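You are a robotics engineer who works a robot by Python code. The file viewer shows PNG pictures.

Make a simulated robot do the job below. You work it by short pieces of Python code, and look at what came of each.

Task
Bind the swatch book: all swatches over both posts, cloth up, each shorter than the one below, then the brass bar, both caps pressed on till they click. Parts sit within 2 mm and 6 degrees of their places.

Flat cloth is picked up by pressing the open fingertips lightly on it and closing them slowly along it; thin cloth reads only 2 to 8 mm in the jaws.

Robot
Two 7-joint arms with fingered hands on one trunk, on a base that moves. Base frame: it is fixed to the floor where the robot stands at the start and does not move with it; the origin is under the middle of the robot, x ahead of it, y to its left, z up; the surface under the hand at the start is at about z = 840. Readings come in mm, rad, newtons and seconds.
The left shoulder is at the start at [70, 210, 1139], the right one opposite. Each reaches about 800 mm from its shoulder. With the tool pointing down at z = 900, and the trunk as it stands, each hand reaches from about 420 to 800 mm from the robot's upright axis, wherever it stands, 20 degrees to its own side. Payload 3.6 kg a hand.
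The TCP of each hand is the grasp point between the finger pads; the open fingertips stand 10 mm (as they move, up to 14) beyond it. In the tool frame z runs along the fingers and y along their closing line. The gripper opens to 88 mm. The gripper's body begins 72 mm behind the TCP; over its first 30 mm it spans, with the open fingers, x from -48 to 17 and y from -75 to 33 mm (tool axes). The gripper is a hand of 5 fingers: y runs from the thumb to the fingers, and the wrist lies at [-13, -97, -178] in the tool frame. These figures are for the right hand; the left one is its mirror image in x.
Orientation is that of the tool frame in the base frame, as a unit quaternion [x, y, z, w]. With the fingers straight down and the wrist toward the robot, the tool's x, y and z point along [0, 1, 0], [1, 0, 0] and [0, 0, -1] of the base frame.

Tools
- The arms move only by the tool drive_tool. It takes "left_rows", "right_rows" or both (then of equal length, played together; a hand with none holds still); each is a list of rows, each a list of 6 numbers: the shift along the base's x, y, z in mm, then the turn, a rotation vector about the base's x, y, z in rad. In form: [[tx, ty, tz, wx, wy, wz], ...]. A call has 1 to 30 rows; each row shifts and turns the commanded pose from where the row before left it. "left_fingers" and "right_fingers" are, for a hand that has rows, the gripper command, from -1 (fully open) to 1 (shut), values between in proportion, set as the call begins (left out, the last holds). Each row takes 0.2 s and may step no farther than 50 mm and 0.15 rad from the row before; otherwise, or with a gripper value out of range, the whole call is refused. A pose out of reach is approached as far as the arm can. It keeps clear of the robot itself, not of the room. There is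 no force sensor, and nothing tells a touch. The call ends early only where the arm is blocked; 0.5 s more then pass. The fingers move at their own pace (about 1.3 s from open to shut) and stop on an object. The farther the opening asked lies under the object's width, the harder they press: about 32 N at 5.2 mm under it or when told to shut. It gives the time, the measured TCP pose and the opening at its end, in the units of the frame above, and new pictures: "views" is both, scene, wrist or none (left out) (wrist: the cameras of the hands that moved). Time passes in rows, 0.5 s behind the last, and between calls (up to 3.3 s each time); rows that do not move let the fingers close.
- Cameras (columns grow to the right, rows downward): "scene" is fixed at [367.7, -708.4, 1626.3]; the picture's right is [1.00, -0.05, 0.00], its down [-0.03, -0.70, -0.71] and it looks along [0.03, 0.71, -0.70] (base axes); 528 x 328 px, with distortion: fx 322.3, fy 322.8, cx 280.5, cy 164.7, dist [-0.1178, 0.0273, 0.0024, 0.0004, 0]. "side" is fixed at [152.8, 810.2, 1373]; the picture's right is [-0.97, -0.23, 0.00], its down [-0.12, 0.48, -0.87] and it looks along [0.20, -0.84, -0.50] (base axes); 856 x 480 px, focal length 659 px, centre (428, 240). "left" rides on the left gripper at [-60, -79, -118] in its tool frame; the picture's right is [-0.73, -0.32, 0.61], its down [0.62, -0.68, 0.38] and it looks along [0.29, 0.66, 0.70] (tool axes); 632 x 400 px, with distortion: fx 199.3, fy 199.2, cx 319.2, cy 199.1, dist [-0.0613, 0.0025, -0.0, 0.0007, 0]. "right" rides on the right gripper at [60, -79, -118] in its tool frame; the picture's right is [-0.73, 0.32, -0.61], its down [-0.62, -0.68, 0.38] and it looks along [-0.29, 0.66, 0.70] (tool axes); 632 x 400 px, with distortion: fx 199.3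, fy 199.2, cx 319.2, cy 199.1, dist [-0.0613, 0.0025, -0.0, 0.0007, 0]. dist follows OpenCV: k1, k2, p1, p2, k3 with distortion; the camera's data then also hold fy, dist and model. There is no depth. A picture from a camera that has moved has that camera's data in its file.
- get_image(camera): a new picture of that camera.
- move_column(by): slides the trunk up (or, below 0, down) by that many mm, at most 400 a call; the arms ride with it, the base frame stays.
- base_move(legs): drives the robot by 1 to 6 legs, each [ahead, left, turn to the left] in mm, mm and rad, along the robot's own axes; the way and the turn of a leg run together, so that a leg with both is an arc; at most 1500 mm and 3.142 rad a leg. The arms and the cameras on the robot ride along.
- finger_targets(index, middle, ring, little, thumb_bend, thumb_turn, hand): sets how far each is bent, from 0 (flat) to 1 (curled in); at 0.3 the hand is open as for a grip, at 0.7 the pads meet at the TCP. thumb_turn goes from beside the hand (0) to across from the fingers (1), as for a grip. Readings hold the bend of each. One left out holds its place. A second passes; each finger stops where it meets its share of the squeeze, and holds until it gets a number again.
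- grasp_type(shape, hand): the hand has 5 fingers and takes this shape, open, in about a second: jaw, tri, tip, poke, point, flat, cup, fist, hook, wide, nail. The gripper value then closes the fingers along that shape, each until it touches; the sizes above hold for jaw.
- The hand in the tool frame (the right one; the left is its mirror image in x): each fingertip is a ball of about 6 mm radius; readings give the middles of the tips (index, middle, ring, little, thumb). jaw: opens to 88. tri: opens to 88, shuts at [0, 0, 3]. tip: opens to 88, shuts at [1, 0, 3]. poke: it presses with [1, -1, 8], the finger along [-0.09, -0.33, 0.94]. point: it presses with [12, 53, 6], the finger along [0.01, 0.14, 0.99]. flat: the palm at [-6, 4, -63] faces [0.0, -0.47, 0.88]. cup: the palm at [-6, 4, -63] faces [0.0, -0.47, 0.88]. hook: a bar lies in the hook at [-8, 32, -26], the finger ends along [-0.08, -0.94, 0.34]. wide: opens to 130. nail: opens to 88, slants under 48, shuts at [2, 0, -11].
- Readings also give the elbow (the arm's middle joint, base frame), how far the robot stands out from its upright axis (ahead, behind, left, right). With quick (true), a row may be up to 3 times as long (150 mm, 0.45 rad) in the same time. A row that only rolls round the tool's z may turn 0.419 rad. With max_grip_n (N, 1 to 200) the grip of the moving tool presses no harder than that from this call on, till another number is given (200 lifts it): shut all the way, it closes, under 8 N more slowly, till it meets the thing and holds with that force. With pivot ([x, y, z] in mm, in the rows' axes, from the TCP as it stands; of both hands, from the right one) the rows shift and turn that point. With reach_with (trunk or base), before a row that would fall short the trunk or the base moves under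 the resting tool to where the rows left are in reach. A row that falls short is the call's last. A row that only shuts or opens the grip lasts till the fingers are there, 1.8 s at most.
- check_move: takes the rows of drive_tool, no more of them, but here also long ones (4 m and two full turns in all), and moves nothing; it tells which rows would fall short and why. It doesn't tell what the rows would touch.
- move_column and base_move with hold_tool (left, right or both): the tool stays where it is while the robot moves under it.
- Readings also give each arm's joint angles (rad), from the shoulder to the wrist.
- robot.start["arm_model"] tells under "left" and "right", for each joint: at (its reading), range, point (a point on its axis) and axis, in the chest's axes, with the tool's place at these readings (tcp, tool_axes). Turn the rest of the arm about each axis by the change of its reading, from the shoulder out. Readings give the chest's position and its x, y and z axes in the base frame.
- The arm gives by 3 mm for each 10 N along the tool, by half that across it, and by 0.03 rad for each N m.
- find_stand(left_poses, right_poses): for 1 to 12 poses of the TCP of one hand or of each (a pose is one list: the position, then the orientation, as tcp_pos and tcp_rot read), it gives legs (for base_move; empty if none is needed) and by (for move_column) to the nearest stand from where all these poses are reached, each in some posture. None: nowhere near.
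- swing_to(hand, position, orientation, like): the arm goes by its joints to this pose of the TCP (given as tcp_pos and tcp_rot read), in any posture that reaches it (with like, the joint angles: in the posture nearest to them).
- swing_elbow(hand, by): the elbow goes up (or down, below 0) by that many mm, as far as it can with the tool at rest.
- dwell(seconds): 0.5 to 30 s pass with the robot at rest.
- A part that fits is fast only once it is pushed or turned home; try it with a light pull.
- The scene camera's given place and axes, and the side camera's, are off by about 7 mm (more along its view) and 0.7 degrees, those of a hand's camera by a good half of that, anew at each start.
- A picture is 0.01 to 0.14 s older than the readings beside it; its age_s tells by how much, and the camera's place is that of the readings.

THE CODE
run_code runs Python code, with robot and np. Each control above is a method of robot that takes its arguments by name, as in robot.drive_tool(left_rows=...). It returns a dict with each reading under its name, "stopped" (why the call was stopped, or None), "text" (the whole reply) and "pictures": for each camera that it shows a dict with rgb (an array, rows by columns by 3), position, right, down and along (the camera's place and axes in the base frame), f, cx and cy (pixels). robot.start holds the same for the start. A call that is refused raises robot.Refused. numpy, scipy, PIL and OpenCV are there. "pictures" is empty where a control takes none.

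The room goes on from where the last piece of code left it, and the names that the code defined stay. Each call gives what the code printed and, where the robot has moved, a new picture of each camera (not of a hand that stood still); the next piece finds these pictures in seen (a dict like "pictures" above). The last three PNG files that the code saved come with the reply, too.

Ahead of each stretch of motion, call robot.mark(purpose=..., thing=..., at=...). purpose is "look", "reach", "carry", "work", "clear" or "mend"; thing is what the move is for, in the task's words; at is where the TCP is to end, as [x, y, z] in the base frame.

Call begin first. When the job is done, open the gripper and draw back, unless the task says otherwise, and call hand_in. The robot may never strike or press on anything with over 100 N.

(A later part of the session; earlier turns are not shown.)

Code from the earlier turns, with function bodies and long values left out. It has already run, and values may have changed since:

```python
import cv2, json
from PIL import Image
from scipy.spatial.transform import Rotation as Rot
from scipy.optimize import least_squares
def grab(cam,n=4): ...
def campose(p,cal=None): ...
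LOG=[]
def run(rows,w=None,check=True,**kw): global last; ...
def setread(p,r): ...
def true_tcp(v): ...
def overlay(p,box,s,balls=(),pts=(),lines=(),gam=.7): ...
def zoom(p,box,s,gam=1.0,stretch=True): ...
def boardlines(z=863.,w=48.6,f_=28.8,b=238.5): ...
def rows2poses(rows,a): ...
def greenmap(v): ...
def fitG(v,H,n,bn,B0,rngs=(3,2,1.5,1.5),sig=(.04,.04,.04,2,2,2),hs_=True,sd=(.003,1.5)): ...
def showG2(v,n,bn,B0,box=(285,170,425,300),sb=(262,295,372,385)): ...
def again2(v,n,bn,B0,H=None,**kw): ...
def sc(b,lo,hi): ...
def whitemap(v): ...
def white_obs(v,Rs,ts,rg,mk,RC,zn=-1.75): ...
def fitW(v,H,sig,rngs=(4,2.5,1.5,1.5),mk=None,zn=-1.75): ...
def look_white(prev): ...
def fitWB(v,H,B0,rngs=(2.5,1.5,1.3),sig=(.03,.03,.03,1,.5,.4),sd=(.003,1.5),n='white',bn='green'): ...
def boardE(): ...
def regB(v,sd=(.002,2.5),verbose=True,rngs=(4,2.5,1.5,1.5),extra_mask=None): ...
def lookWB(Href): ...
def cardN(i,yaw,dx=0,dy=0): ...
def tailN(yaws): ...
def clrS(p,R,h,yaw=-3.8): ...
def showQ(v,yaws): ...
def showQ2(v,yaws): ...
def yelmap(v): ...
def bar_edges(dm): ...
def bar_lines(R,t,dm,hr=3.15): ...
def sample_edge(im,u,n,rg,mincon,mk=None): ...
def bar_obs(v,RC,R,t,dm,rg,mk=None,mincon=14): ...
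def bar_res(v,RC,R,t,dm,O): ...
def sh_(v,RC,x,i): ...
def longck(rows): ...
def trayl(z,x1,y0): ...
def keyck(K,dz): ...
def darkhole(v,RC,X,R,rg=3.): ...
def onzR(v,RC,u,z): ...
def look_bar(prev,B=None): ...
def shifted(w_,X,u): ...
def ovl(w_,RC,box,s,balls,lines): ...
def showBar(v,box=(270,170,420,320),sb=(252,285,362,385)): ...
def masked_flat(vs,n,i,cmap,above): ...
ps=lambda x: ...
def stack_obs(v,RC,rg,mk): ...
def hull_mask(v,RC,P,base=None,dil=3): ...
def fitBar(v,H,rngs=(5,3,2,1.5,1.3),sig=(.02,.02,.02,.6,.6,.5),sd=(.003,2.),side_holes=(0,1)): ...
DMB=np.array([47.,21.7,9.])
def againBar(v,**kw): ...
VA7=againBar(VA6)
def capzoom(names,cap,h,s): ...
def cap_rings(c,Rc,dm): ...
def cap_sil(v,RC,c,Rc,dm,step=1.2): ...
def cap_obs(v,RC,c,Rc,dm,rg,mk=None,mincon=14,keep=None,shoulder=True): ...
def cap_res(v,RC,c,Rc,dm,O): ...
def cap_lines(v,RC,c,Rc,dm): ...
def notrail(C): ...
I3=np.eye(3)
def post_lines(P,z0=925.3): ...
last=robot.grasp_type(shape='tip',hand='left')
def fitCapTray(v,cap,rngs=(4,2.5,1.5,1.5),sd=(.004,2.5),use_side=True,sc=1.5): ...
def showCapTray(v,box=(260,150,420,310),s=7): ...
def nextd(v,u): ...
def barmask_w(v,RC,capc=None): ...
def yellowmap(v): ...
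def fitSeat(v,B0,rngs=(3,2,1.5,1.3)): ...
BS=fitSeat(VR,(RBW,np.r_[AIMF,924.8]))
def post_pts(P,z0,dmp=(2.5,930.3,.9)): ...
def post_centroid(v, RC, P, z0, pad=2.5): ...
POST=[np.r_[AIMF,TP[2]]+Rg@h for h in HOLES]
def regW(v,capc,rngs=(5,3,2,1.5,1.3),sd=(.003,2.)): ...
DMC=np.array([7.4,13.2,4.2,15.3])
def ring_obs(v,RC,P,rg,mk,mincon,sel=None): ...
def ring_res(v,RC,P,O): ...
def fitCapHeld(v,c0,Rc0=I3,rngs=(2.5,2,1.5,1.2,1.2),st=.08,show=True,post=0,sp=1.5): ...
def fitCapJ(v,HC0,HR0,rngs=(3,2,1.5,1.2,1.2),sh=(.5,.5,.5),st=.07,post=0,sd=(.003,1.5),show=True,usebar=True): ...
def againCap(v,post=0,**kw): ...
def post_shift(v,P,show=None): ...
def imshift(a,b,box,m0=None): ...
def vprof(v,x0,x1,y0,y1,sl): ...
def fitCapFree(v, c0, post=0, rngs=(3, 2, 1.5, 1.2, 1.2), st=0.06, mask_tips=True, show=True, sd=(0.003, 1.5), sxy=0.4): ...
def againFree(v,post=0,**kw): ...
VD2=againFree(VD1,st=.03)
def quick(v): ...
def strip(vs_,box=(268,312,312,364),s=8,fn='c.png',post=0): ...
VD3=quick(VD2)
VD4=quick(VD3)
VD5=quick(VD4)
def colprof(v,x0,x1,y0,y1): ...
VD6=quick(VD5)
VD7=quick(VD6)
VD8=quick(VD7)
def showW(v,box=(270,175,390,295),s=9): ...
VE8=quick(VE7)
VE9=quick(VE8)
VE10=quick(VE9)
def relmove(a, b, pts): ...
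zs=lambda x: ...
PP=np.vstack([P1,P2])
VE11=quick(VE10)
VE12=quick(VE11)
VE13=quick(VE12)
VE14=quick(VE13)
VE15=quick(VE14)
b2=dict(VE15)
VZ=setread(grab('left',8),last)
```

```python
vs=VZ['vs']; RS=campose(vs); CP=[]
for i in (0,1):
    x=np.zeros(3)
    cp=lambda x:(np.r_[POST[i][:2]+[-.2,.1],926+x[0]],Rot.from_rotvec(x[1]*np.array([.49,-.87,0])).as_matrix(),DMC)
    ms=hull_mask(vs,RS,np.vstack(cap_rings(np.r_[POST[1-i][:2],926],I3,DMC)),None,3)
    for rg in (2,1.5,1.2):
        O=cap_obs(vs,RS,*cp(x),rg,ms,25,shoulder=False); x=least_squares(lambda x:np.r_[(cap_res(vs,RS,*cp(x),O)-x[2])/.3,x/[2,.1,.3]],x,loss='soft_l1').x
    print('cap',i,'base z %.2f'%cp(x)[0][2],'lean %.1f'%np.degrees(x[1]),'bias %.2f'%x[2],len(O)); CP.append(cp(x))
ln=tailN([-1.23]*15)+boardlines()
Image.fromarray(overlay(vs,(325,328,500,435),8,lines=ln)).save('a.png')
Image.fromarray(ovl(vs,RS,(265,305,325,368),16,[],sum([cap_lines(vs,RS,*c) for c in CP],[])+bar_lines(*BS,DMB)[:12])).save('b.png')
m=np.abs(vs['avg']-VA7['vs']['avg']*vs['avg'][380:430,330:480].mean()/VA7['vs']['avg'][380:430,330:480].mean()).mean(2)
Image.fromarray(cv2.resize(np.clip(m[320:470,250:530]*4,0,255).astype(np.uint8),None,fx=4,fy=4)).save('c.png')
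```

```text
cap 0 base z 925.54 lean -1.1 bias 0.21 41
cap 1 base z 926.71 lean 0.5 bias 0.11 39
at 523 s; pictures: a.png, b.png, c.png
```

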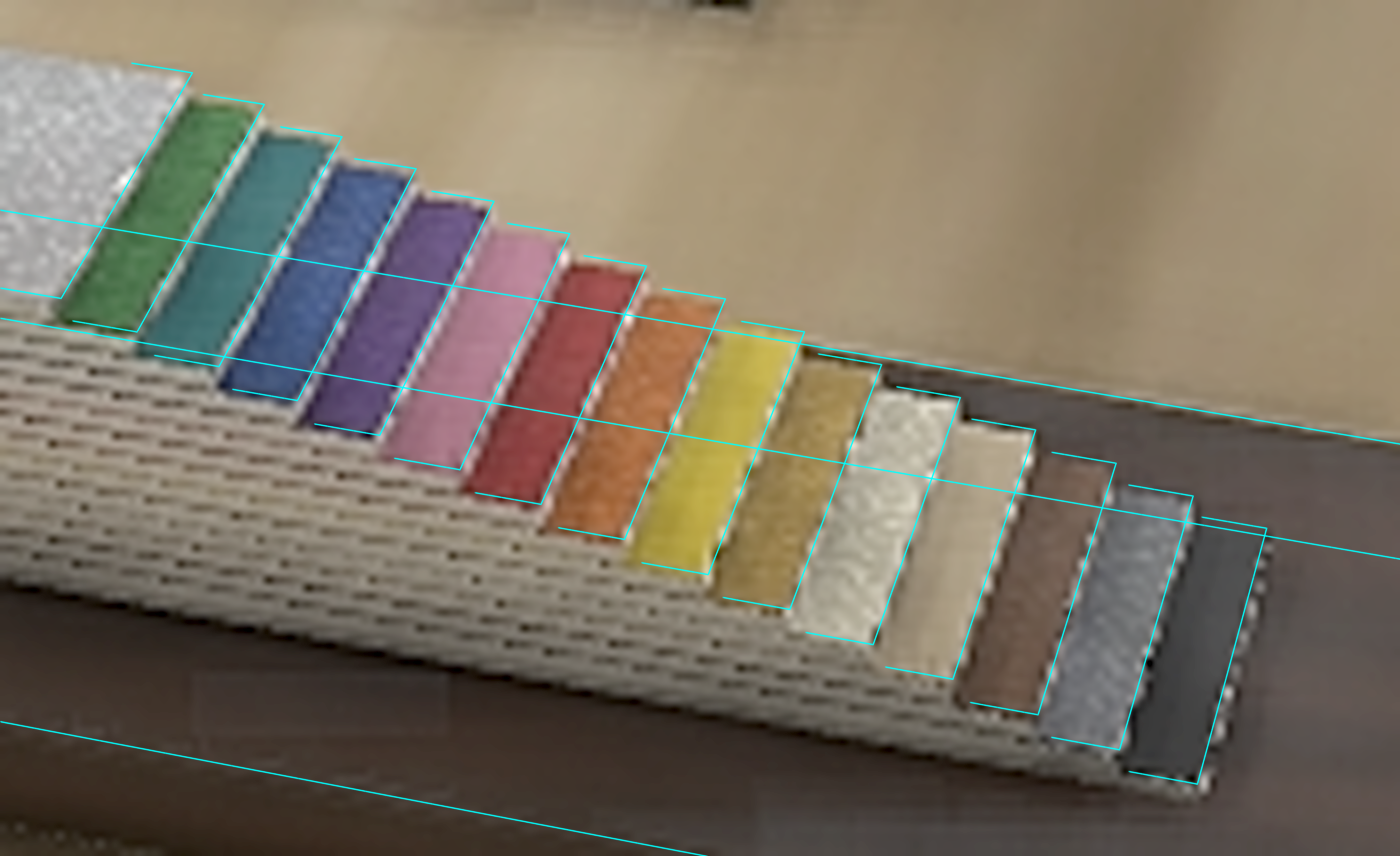

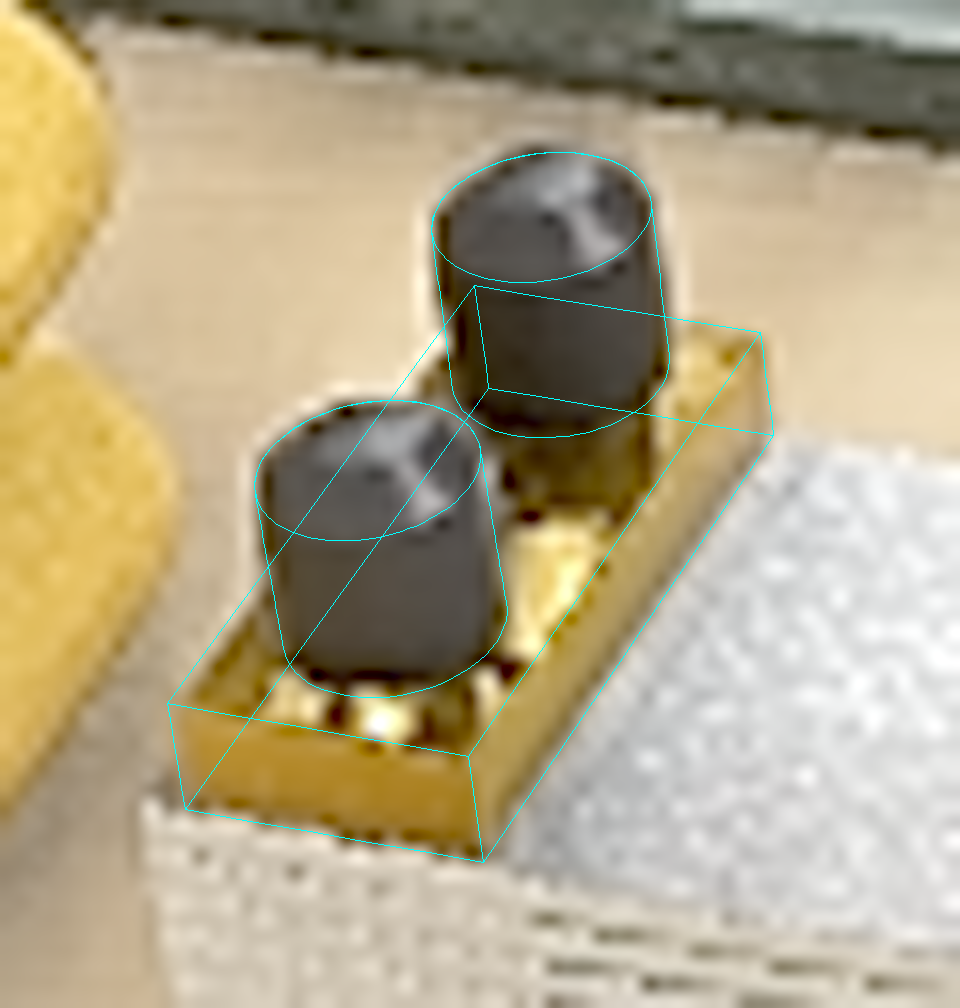

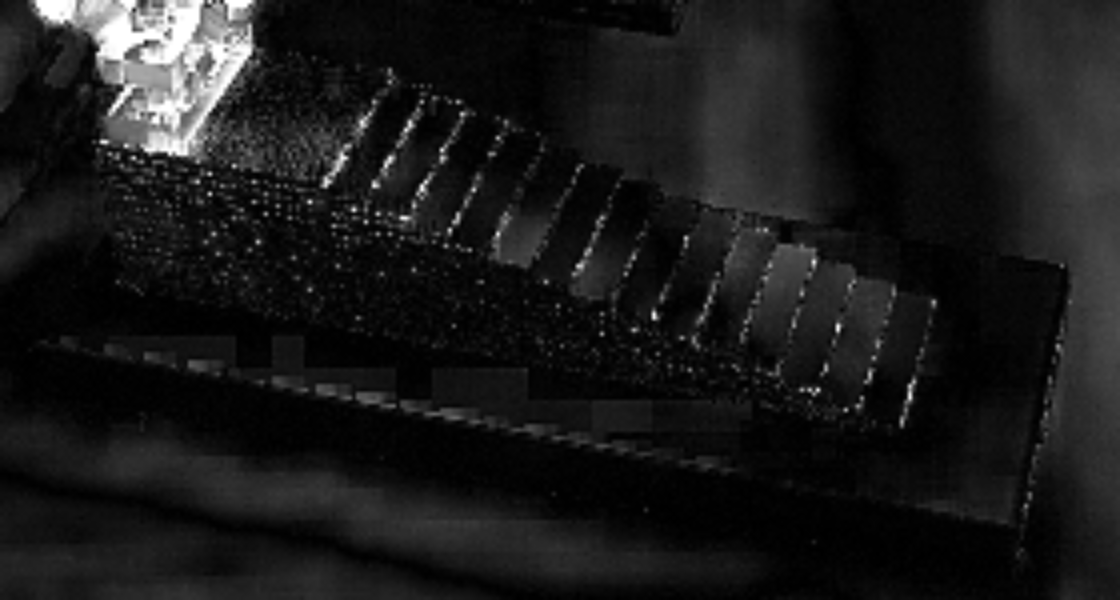

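```python
for nm,v in (('VE8 loose',VE8),('VE11 pressed',VE11),('VE12',VE12),('VE13',VE13),('VE14',VE14),('VE15 pull',VE15),('VZ',VZ)): print(nm.ljust(13),'top',colprof(v,298,301,311,321),'bottom',colprof(v,301,304,327,336),'cap1 top',colprof(v,287,290,327,333))
Image.fromarray(np.hstack([zoom(v['vs'],(278,308,312,352),10,.6,False) for v in (VE8,VE13,VE15,VZ)])).save('a.png')
def caph(v,i):
    vs=v['vs']; RS=campose(vs); x=np.zeros(3)
    cp=lambda x:(np.r_[POST[i][:2]+[-.2,.1],926+x[0]],Rot.from_rotvec(x[1]*np.array([.49,-.87,0])).as_matrix(),DMC)
    ms=hull_mask(vs,RS,np.vstack(cap_rings(np.r_[POST[1-i][:2],926],I3,DMC)),None,3)
    for rg in (2,1.5,1.2):
        c=cp(x)[0]; O=cap_obs(vs,RS,*cp(x),rg,ms,25,shoulder=False,keep=lambda X:X[2]>c[2]+3); x=least_squares(lambda x:np.r_[(cap_res(vs,RS,*cp(x),O)-x[2])/.3,x/[2,.1,.1]],x,loss='soft_l1').x
    return round(926+x[0],2),round(np.degrees(x[1]),1)
print('cap2',{n:caph(globals()[n],1) for n in ('VE8','VE13','VZ')}); print('cap1',{n:caph(globals()[n],0) for n in ('VD1','VD5','VD8','VE1','VE8','VZ')})
```

```text
VE8 loose     top [82, 76, 94, 21, 20, 25, 27, 22, 23, 24] bottom [19, 17, 16, 11, 16, 74, 60, 91, 78] cap1 top [130, 134, 141, 23, 36, 52]
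VE11 pressed  top [96, 92, 94, 92, 51, 63, 57, 66, 49, 43] bottom [16, 17, 18, 14, 6, 38, 67, 97, 81] cap1 top [131, 135, 140, 28, 39, 50]
VE12          top [56, 64, 64, 60, 48, 37, 3, 10, 24, 17] bottom [24, 22, 21, 17, 8, 38, 67, 97, 81] cap1 top [130, 135, 139, 28, 46, 66]
VE13          top [89, 81, 90, 103, 35, 44, 45, 43, 20, 17] bottom [12, 15, 15, 13, 8, 8, 13, 13, 17] cap1 top [130, 136, 143, 14, 30, 32]
VE14          top [90, 81, 91, 104, 36, 39, 41, 44, 14, 13] bottom [23, 17, 3, 5, 3, 6, 8, 77, 59] cap1 top [70, 132, 125, 17, 30, 32]
VE15 pull     top [89, 81, 91, 105, 38, 40, 42, 45, 15, 14] bottom [17, 4, 4, 10, 4, 5, 6, 78, 58] cap1 top [124, 120, 120, 26, 38, 47]
VZ            top [80, 75, 87, 41, 61, 77, 72, 37, 30, 31] bottom [21, 20, 20, 16, 17, 23, 22, 25, 27] cap1 top [129, 133, 136, 38, 59, 80]
cap2 {'VE8': (np.float64(926.64), np.float64(-1.6)), 'VE13': (np.float64(925.68), np.float64(-2.0)), 'VZ': (np.float64(926.7), np.float64(1.7))}
cap1 {'VD1': (np.float64(926.63), np.float64(-1.8)), 'VD5': (np.float64(925.3), np.float64(0.1)), 'VD8': (np.float64(925.44), np.float64(-1.5)), 'VE1': (np.float64(925.49), np.float64(-1.5)), 'VE8': (np.float64(925.41), np.float64(0.8)), 'VZ': (np.float64(925.43), np.float64(0.8))}
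at 523 s; pictures: a.png
```

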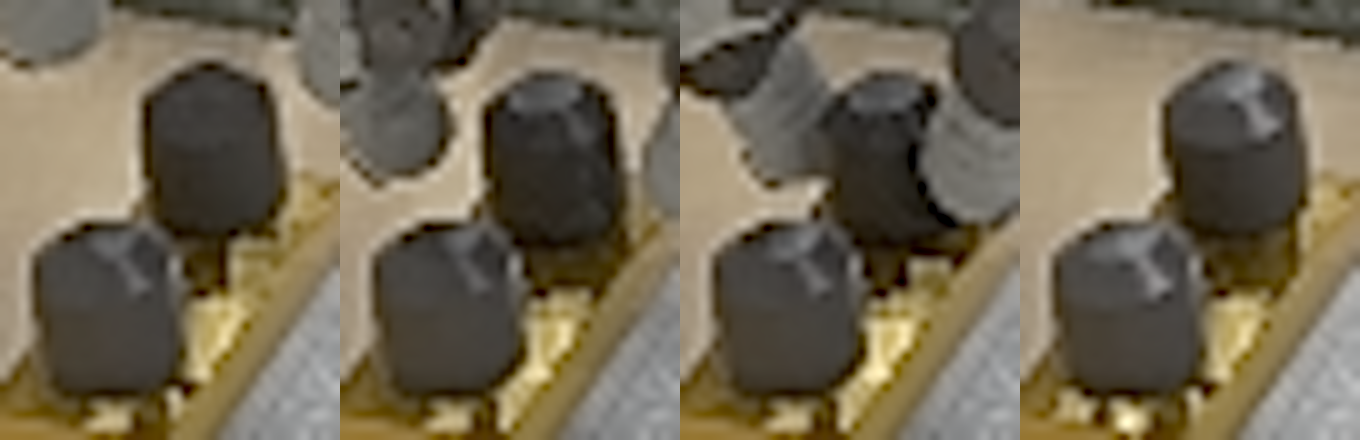

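```python
def dimg(a,b,box=(266,306,330,372),s=7,k=4):
    x0,y0,x1,y1=box; A=a['vs']['avg']; B=b['vs']['avg']; g=A[380:430,330:480].mean()/B[380:430,330:480].mean(); D=(B*g-A).mean(2)[y0:y1,x0:x1]
    return cv2.resize(np.clip(128+D*k,0,255).astype(np.uint8),None,fx=s,fy=s,interpolation=cv2.INTER_NEAREST)
Image.fromarray(np.vstack([np.hstack([dimg(VD2,VD3),dimg(VD4,VD3),dimg(VD6,VD7)]),np.hstack([dimg(VE9,VE10),dimg(VE12,VE11),dimg(VE14,VE15)])])).save('a.png')
def nn(v,box,s=12):
    x0,y0,x1,y1=box; return cv2.resize((np.clip(v['vs']['avg'][y0:y1,x0:x1]/255,0,1)**.55*255).astype(np.uint8),None,fx=s,fy=s,interpolation=cv2.INTER_NEAREST)
Image.fromarray(np.vstack([np.hstack([nn(v,(277,322,301,354),11) for v in (VD2,VD3,VD4,VD5,VD8)]),np.hstack([nn(v,(288,307,312,339),11) for v in (VE9,VE11,VE12,VE13,VZ)])])).save('b.png')
print([(r['t'],r['left_gripper_width']) for r in LOG[-22:]])
```

```text
[(485.4, 1.7), (486.3, 2.6), (488.1, 25.4), (489.7, 13.3), (490.6, 12.8), (492.7, 26.6), (497.1, 26.6), (498.5, 22.7), (499.2, 22.0), (500.8, 10.8), (505.0, 10.3), (506.2, 10.3), (507.7, 10.2), (510.0, 21.7), (510.9, 4.0), (512.5, 3.6), (513.2, 0.9), (514.5, 3.9), (516.4, 23.4), (518.7, 9.9), (519.4, 9.8), (522.6, 59.0)]
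at 523 s; pictures: a.png, b.png
```

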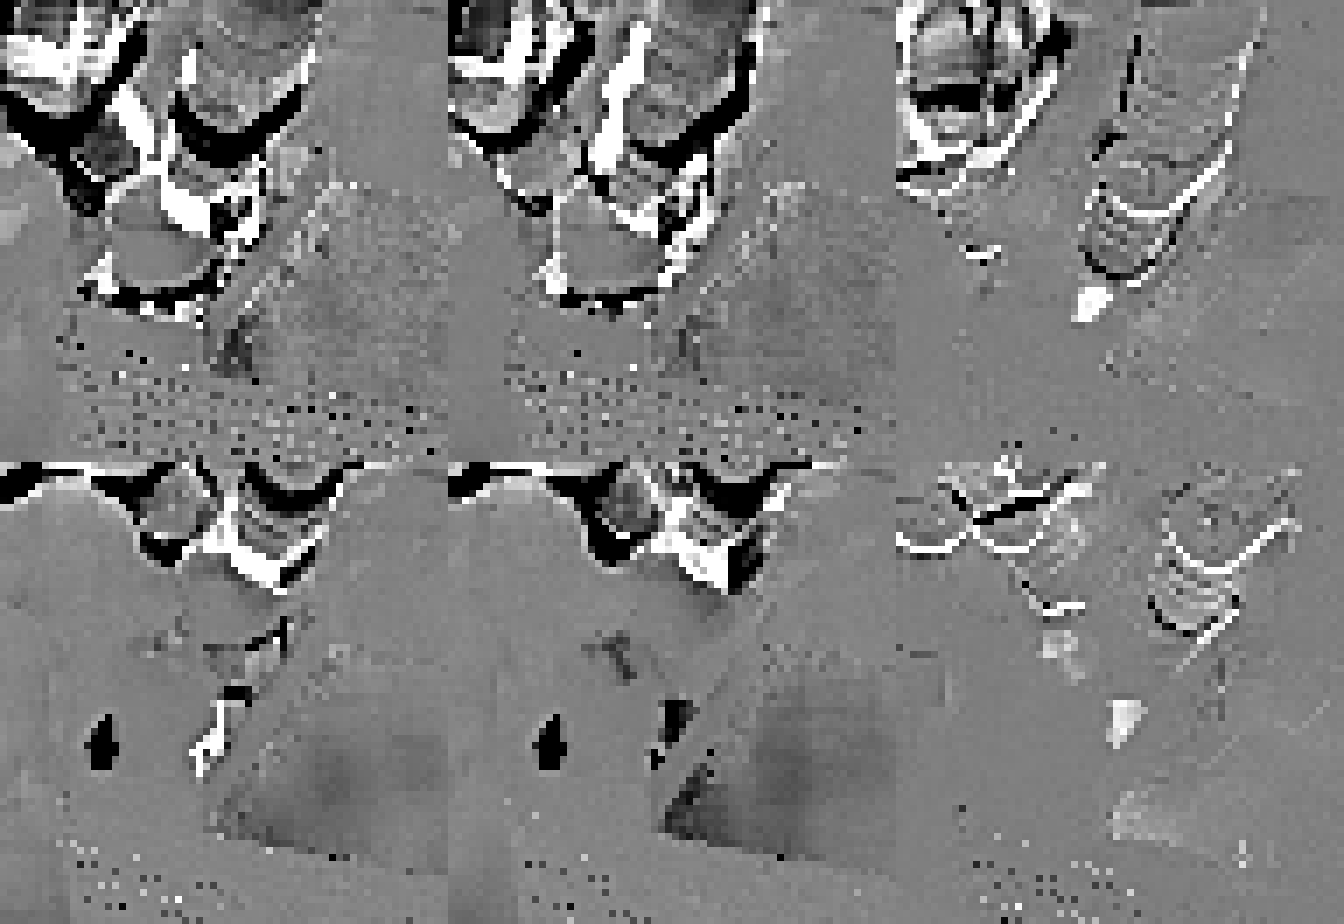

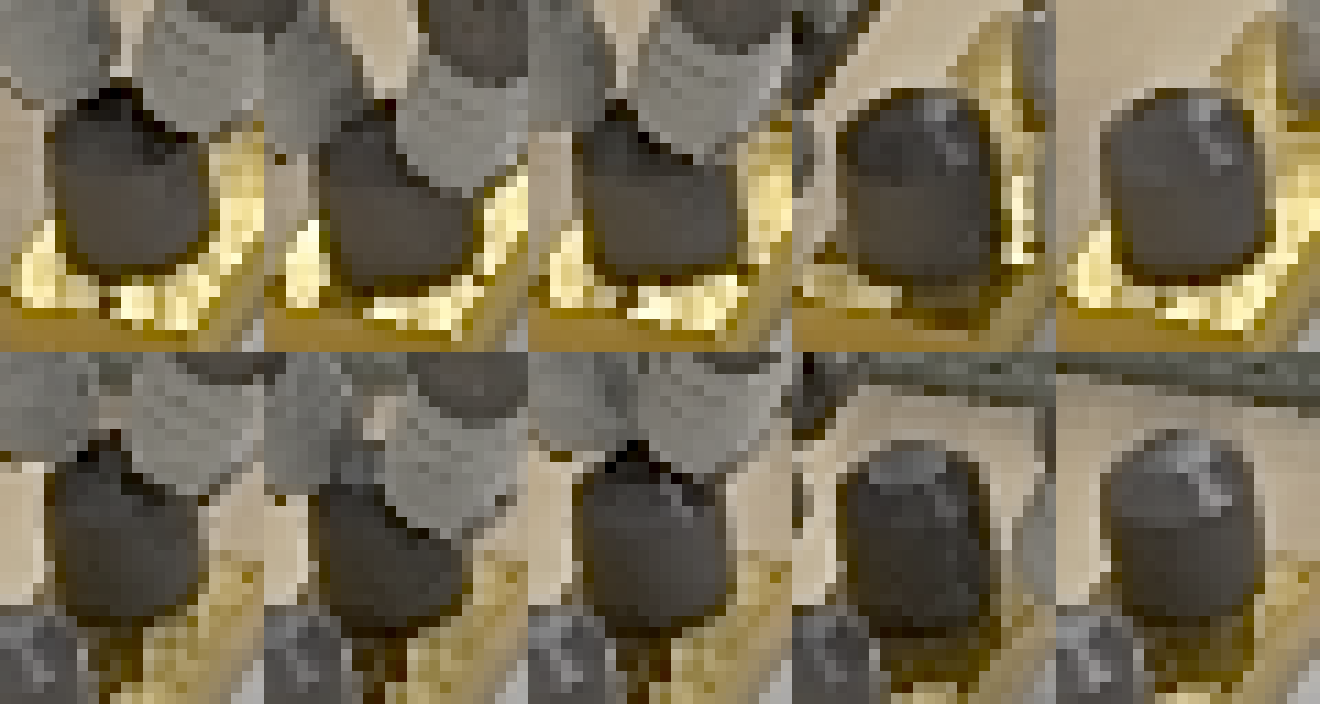

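```python
robot.mark(purpose='mend',thing='cap',at=[433,283,938])
run([[0,0.1,-3,0,0,0],[0,0.2,-9,0,0,0],[0,0,-11,0,0,0],[0,0,-9,0,0,0],[0,0,-4.2,0,0,0],[0,0,-1.3,0,0,0]],w=23,max_grip_n=12)
VG_1=quick(VZ); VG_1['d']=nextd(VE13,VG_1); fitCapFree(VG_1,np.r_[POST[1][:2],926.7],post=1,st=.04,rngs=(2.5,1.5,1.2,1.2)); print(caph(VG_1,1))
```

```text
t 524.2 None [433.3 283.2 935.7] yaw -1.13 tilt [-0.57 -0.08] w 21.7 q [ 1.81  2.31 -1.75  2.03  1.42 -0.99  0.03] el [  43.  284. 1097.] chest 1146.8
[0.5, 15.7, 2.8] [0.2, -16.7, 1.6]
base off post [ 0.04  0.05 -7.46] base z 926.40 axis [1.4 1.2] tcp [433.8 282.8 938.2] tilt [-0.4 -0.1] n 22 19 res [0.44, 0.22] bias [-0.22  0.27]
tips-post [[16.7, 0.4, 935.5], [-15.7, 1.0, 936.6]]
(np.float64(926.91), np.float64(-1.8))
at 524 s; pictures: scene, left, side, a.png, b.png
```

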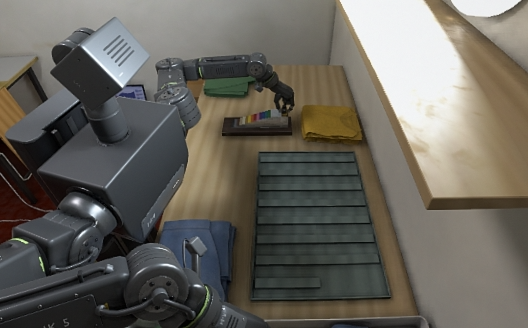

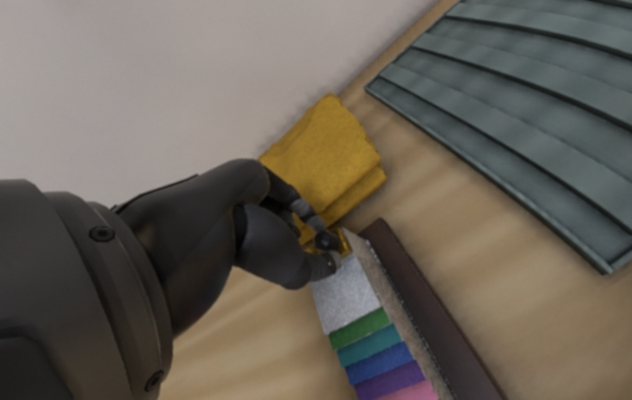

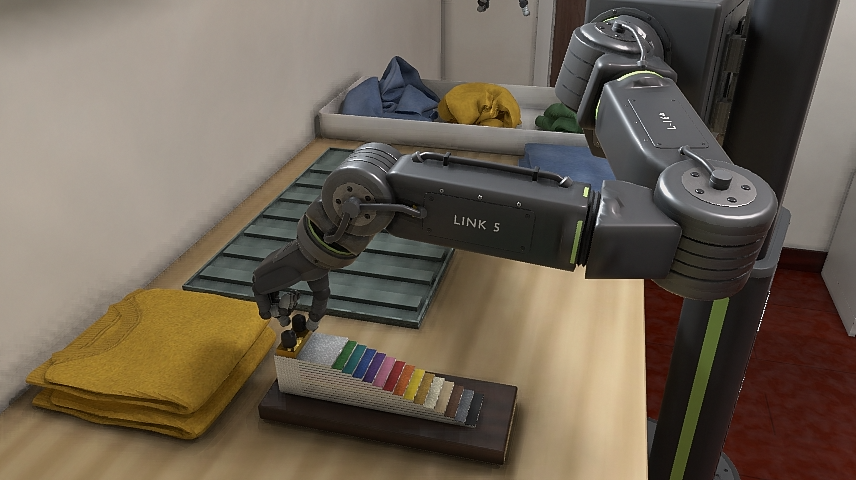

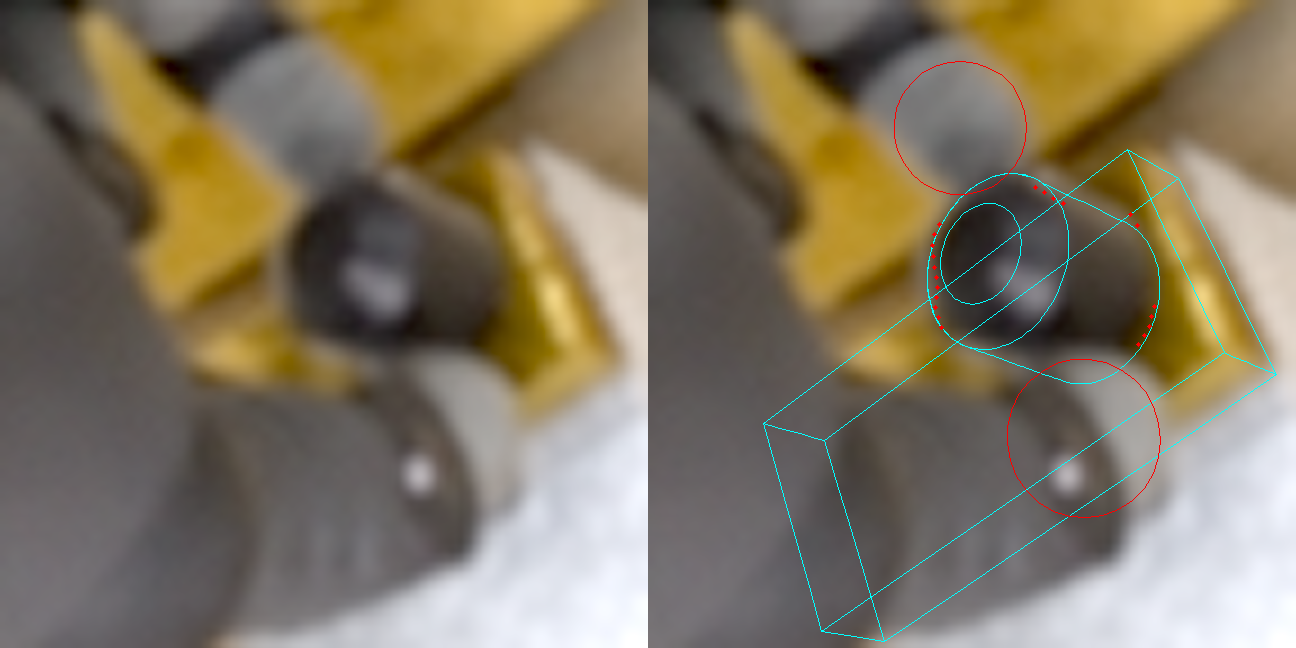

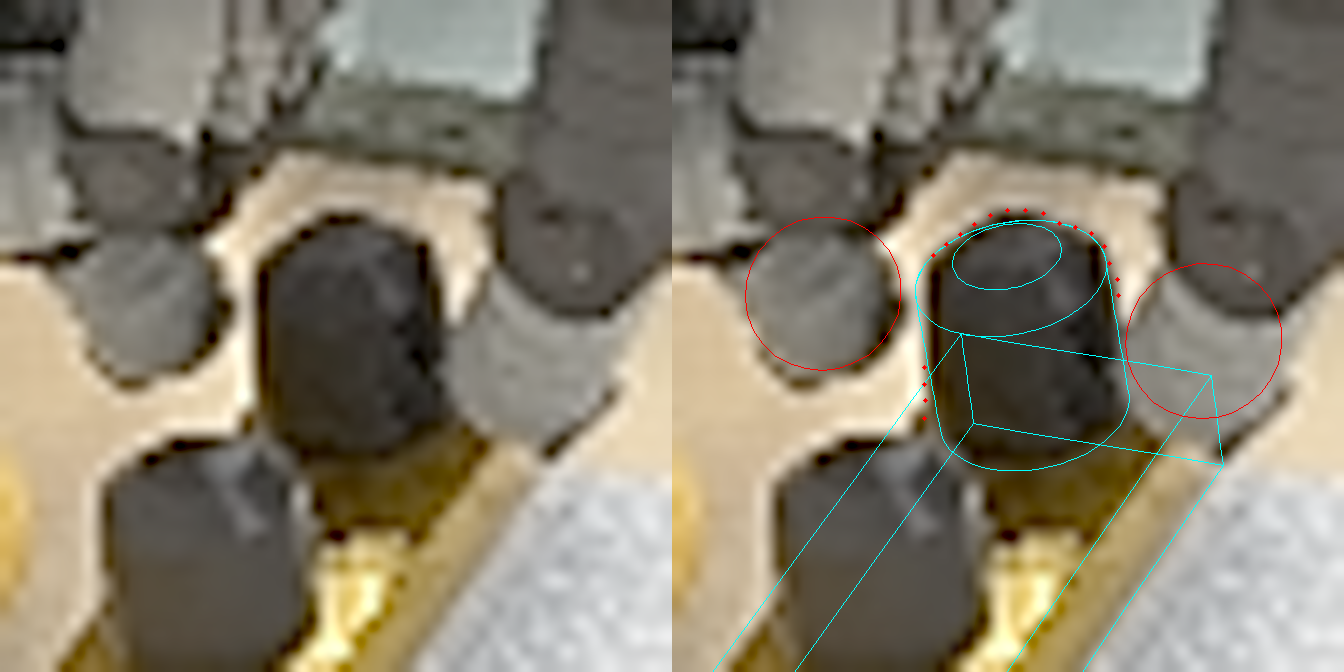

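```python
run([[0,0,0,0,0,0]],w=7,max_grip_n=12)
VG_2=quick(VG_1)
run([[0,0,2,0,0,0],[0,0,3.5,0,0,0],[0,0,3.5,0,0,0],[0,0,1.5,0,0,0]])
VG_3=setread(grab('left',6),last); VG_3['vs']=grab('side',8); VG_3['d']=nextd(VG_1,VG_3); print(last['left_fingertips'])
p,R=true_tcp(VG_1); fitCapJ(VG_3,R.T@(np.r_[POST[1][:2],926.7]-p),R.T,post=1,sh=(.6,.6,.8),st=.05)
```

```text
t 525.6 None [433.3 283.2 935.7] yaw -1.13 tilt [-0.57 -0.08] w 11.3 q [ 1.81  2.31 -1.75  2.03  1.42 -0.99  0.03] el [  43.  284. 1097.] chest 1146.8
[-4.6, 9.7, 2.2] [2.4, -10.1, 2.7]
t 526.8 None [432.  283.9 945.9] yaw -1.30 tilt [-0.65 -0.15] w 11.2 q [ 1.81  2.3  -1.72  2.03  1.44 -1.02  0.03] el [  42.  284. 1101.] chest 1146.8
[[-4.8, 9.8, 4.0], [6.6, -1.6, -49.3], [21.1, -5.2, -54.3], [31.1, -6.7, -58.8], [-2.6, -11.0, 2.5]]
base off post [-1.1  -1.44  4.11] base z 937.97 axis [ 4.2 -3.5] in hand [-1.6  -1.29 11.36] tcp [433.  282.7 949.3] d [ 0.15 -0.01 -0.43] [ 1.8 -1.8  4.3] n 21 30 16 res [0.26, 0.17, 0.29] bias [-0.09  0.01]
   {'white': {0: -0.5, 1: -0.3, 4: 0.0}, 'green': {0: 0.2, 1: 0.5}, 'teal': {0: 0.4, 1: 0.5}, 'blue': {0: 0.0, 1: 0.7}, 'boardfar': {0: -0.2}, 'boardhead': {0: -0.4}} {'b3': -0.06, 'v3': 0.05}
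at 527 s; pictures: scene, left, side, a.png, b.png
```

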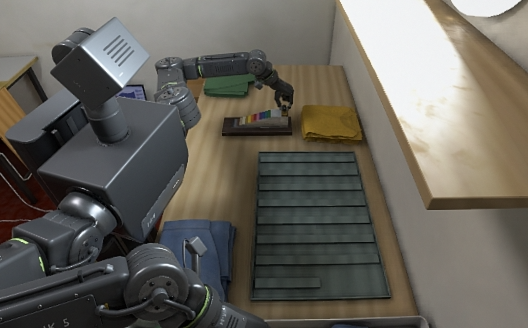

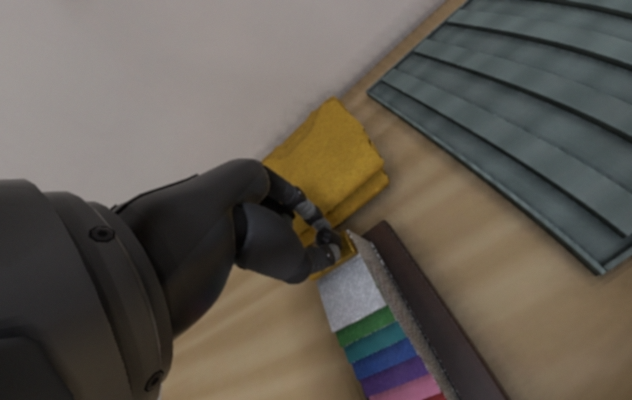

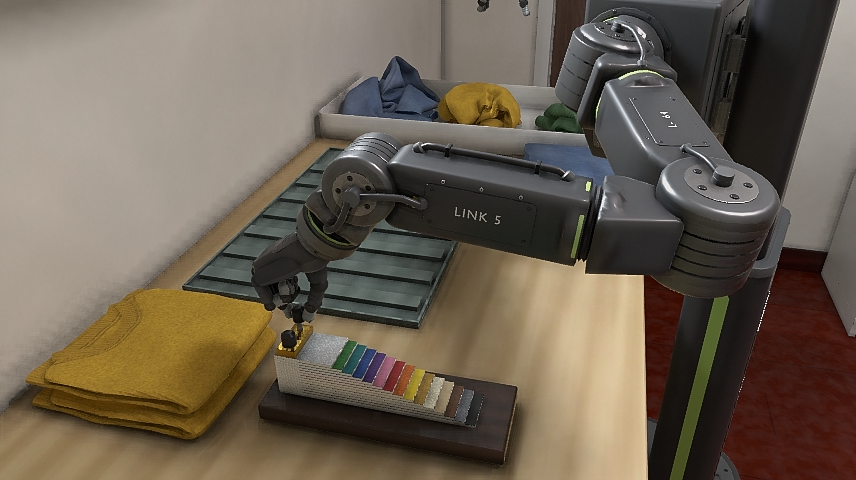

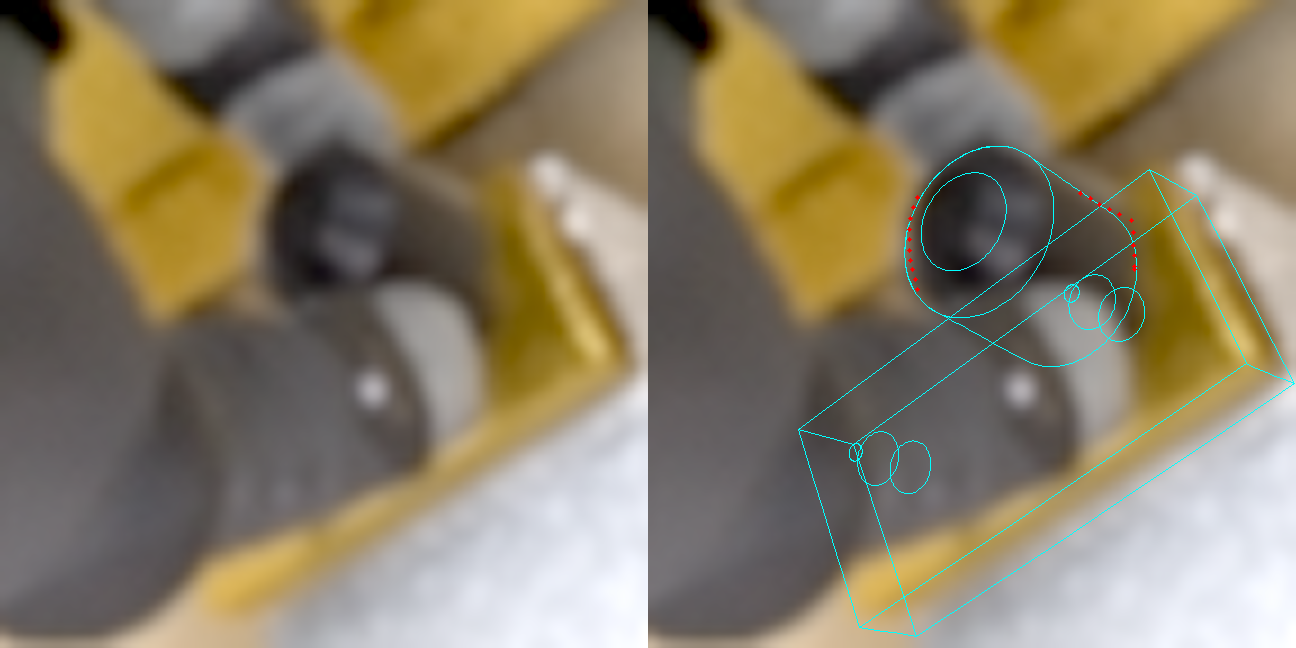

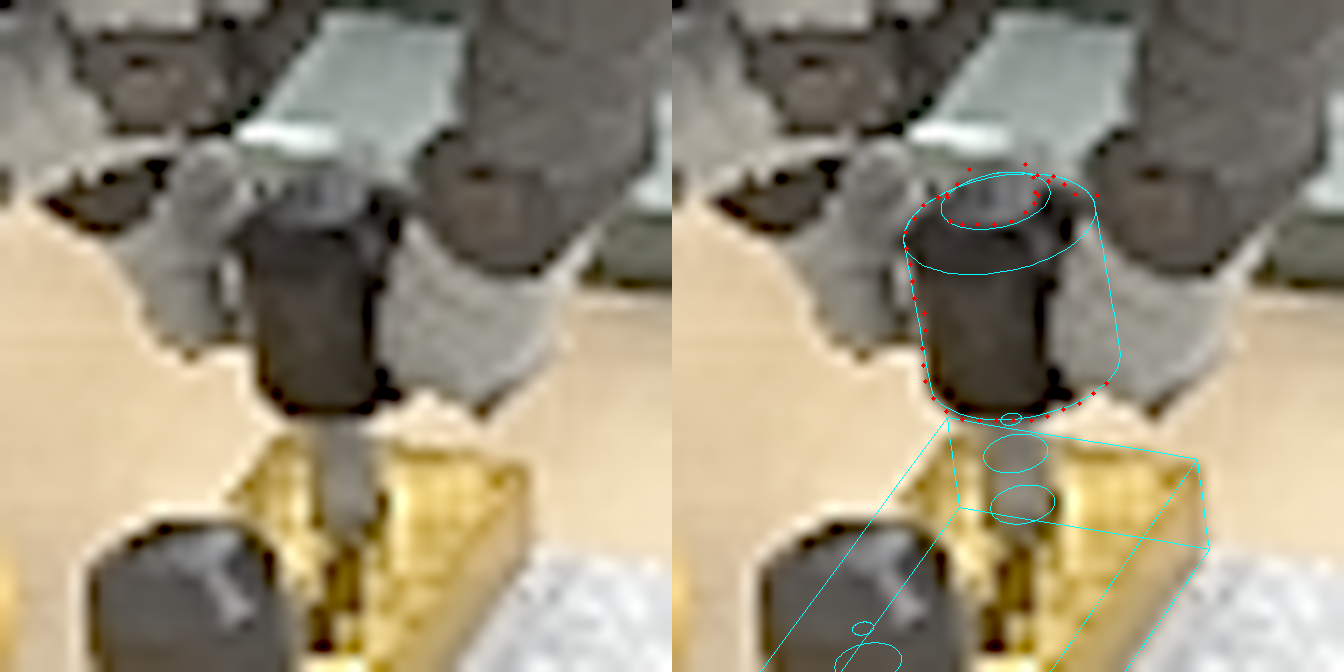

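```python
run([[0.9,1.2,-1.0,0,0,0],[0,0,-1.2,0,0,0]])
VG_4=againCap(VG_3,post=1,sh=(.4,.4,.4),st=.03)
```

```text
t 527.7 None [433.8 285.7 945. ] yaw -1.13 tilt [-0.57 -0.08] w 11.7 q [ 1.81  2.3  -1.72  2.02  1.43 -1.01  0.03] el [  46.  287. 1100.] chest 1146.8
base off post [ 0.84 -1.07  2.66] base z 936.51 axis [ 4.4 -3.2] in hand [-2.19 -0.88 11.28] tcp [434.6 283.7 947.8] d [ 0.12 -0.   -0.41] [ 1.2 -0.6  4.5] n 13 27 13 res [0.32, 0.13, 0.31] bias [-0.02 -0.06]
   {'white': {0: -0.5, 1: -0.2, 4: 0.1}, 'green': {0: 0.2, 1: 0.7}, 'teal': {0: 0.4, 1: 0.6}, 'blue': {0: 0.1, 1: 0.9}, 'boardfar': {0: -0.1}, 'boardhead': {0: -0.5}} {'b3': -0.06, 'v3': -0.35}
[-1.0, 10.2, 2.8] [-6.2, -10.8, 1.5]
at 528 s; pictures: scene, side, a.png, b.png
```

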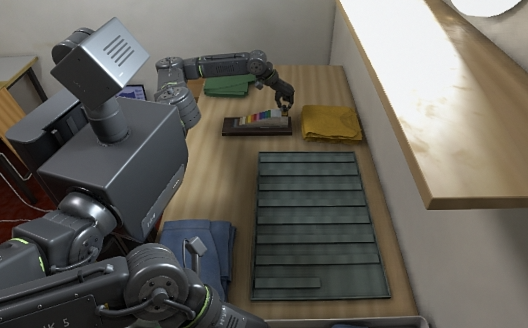

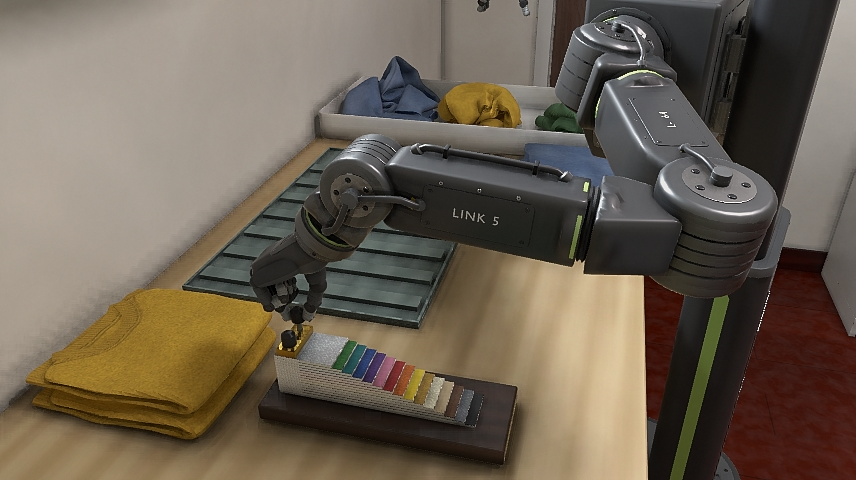

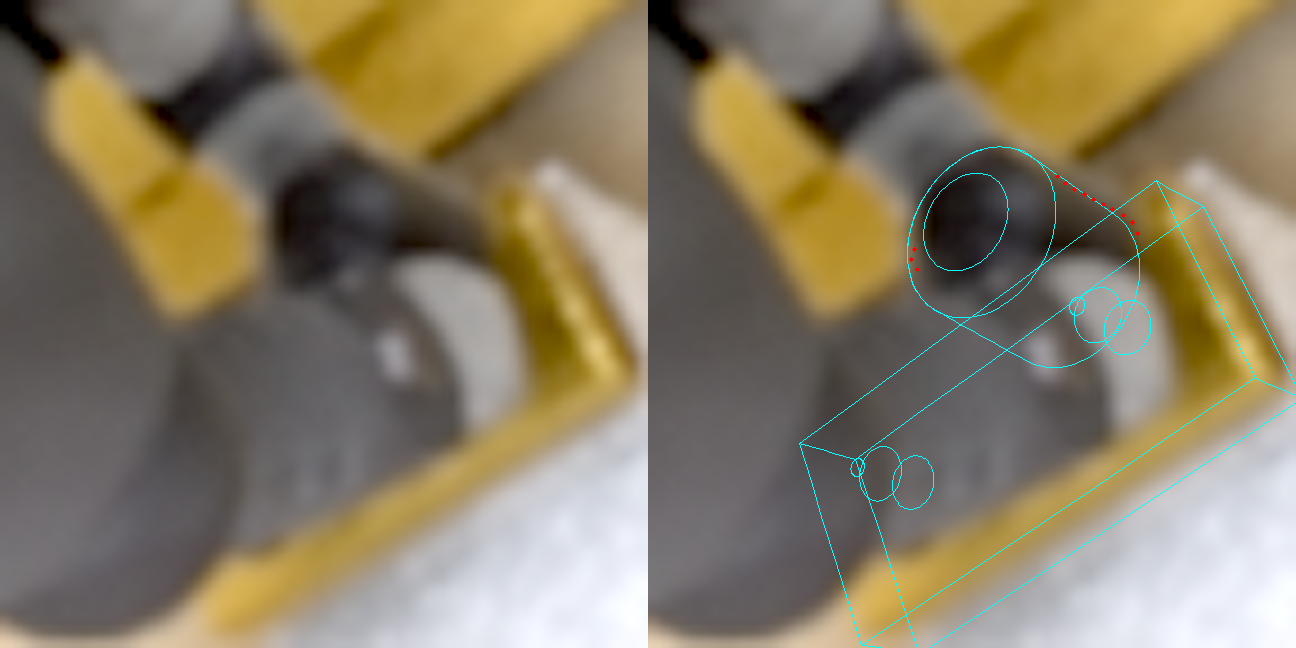

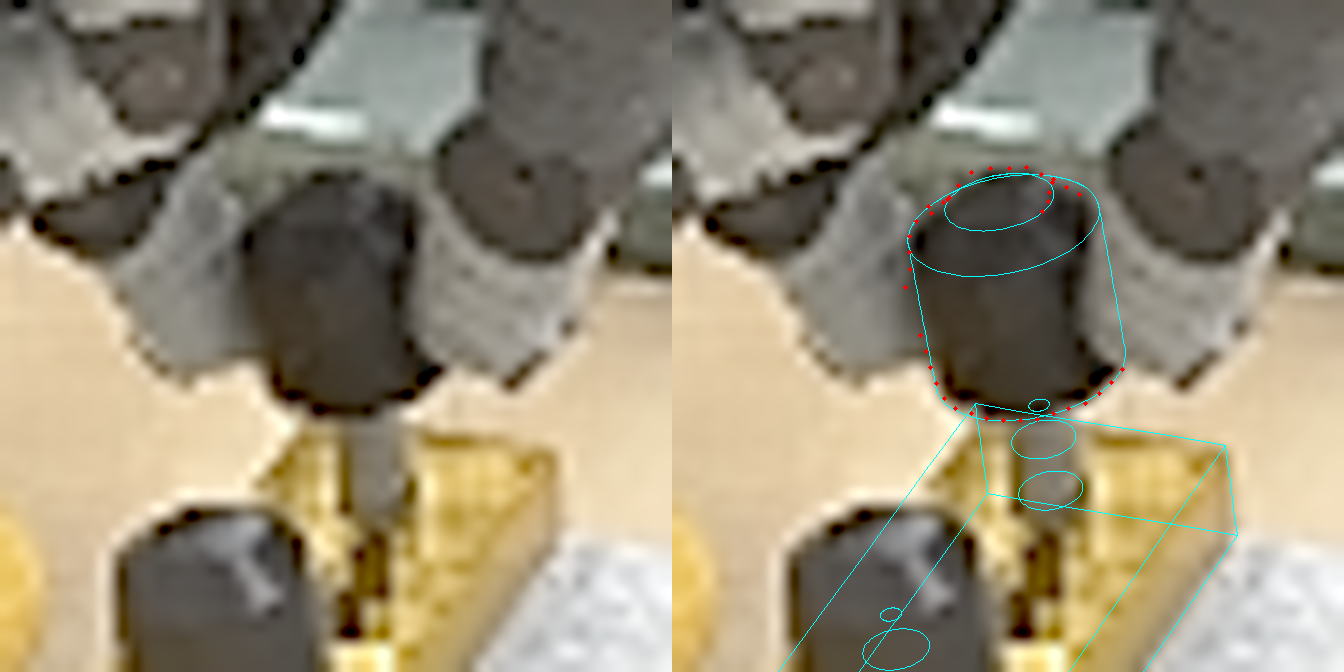

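```python
run([[-0.6,1.0,-0.5,0,0,0],[0,0,-2,0,0,0],[0,0,-3,0,0,0]])
VG_5=againCap(VG_4,post=1,sh=(.8,.8,.8),st=.05)
```

```text
t 528.8 None [433.2 287.  940.3] yaw -1.13 tilt [-0.49 -0.16] w 12.5 q [ 1.8   2.3  -1.74  2.02  1.43 -1.    0.02] el [  43.  285. 1097.] chest 1146.8
base off post [ 0.14  1.78 -1.71] base z 932.15 axis [ 6.4 -4.9] in hand [-1.18 -1.19 10.7 ] tcp [434.2 285.5 942.8] d [ 0.13  0.02 -0.48] [ 2.  -2.2  4.4] n 19 26 18 res [0.32, 0.22, 0.14] bias [-0.1   0.09]
   {'white': {0: -0.2, 1: -0.3, 4: -0.0}, 'green': {0: 0.6, 1: 0.6}, 'teal': {0: 0.6, 1: 0.6}, 'blue': {0: 0.2, 1: 0.9}, 'boardfar': {0: -0.1}, 'boardhead': {0: -0.2}} {'t0': 0.11, 'b3': 0.2, 'v3': -0.26}
[-1.0, 10.2, 2.8] [-3.2, -11.3, 1.9]
at 529 s; pictures: scene, left, side, a.png, b.png
```

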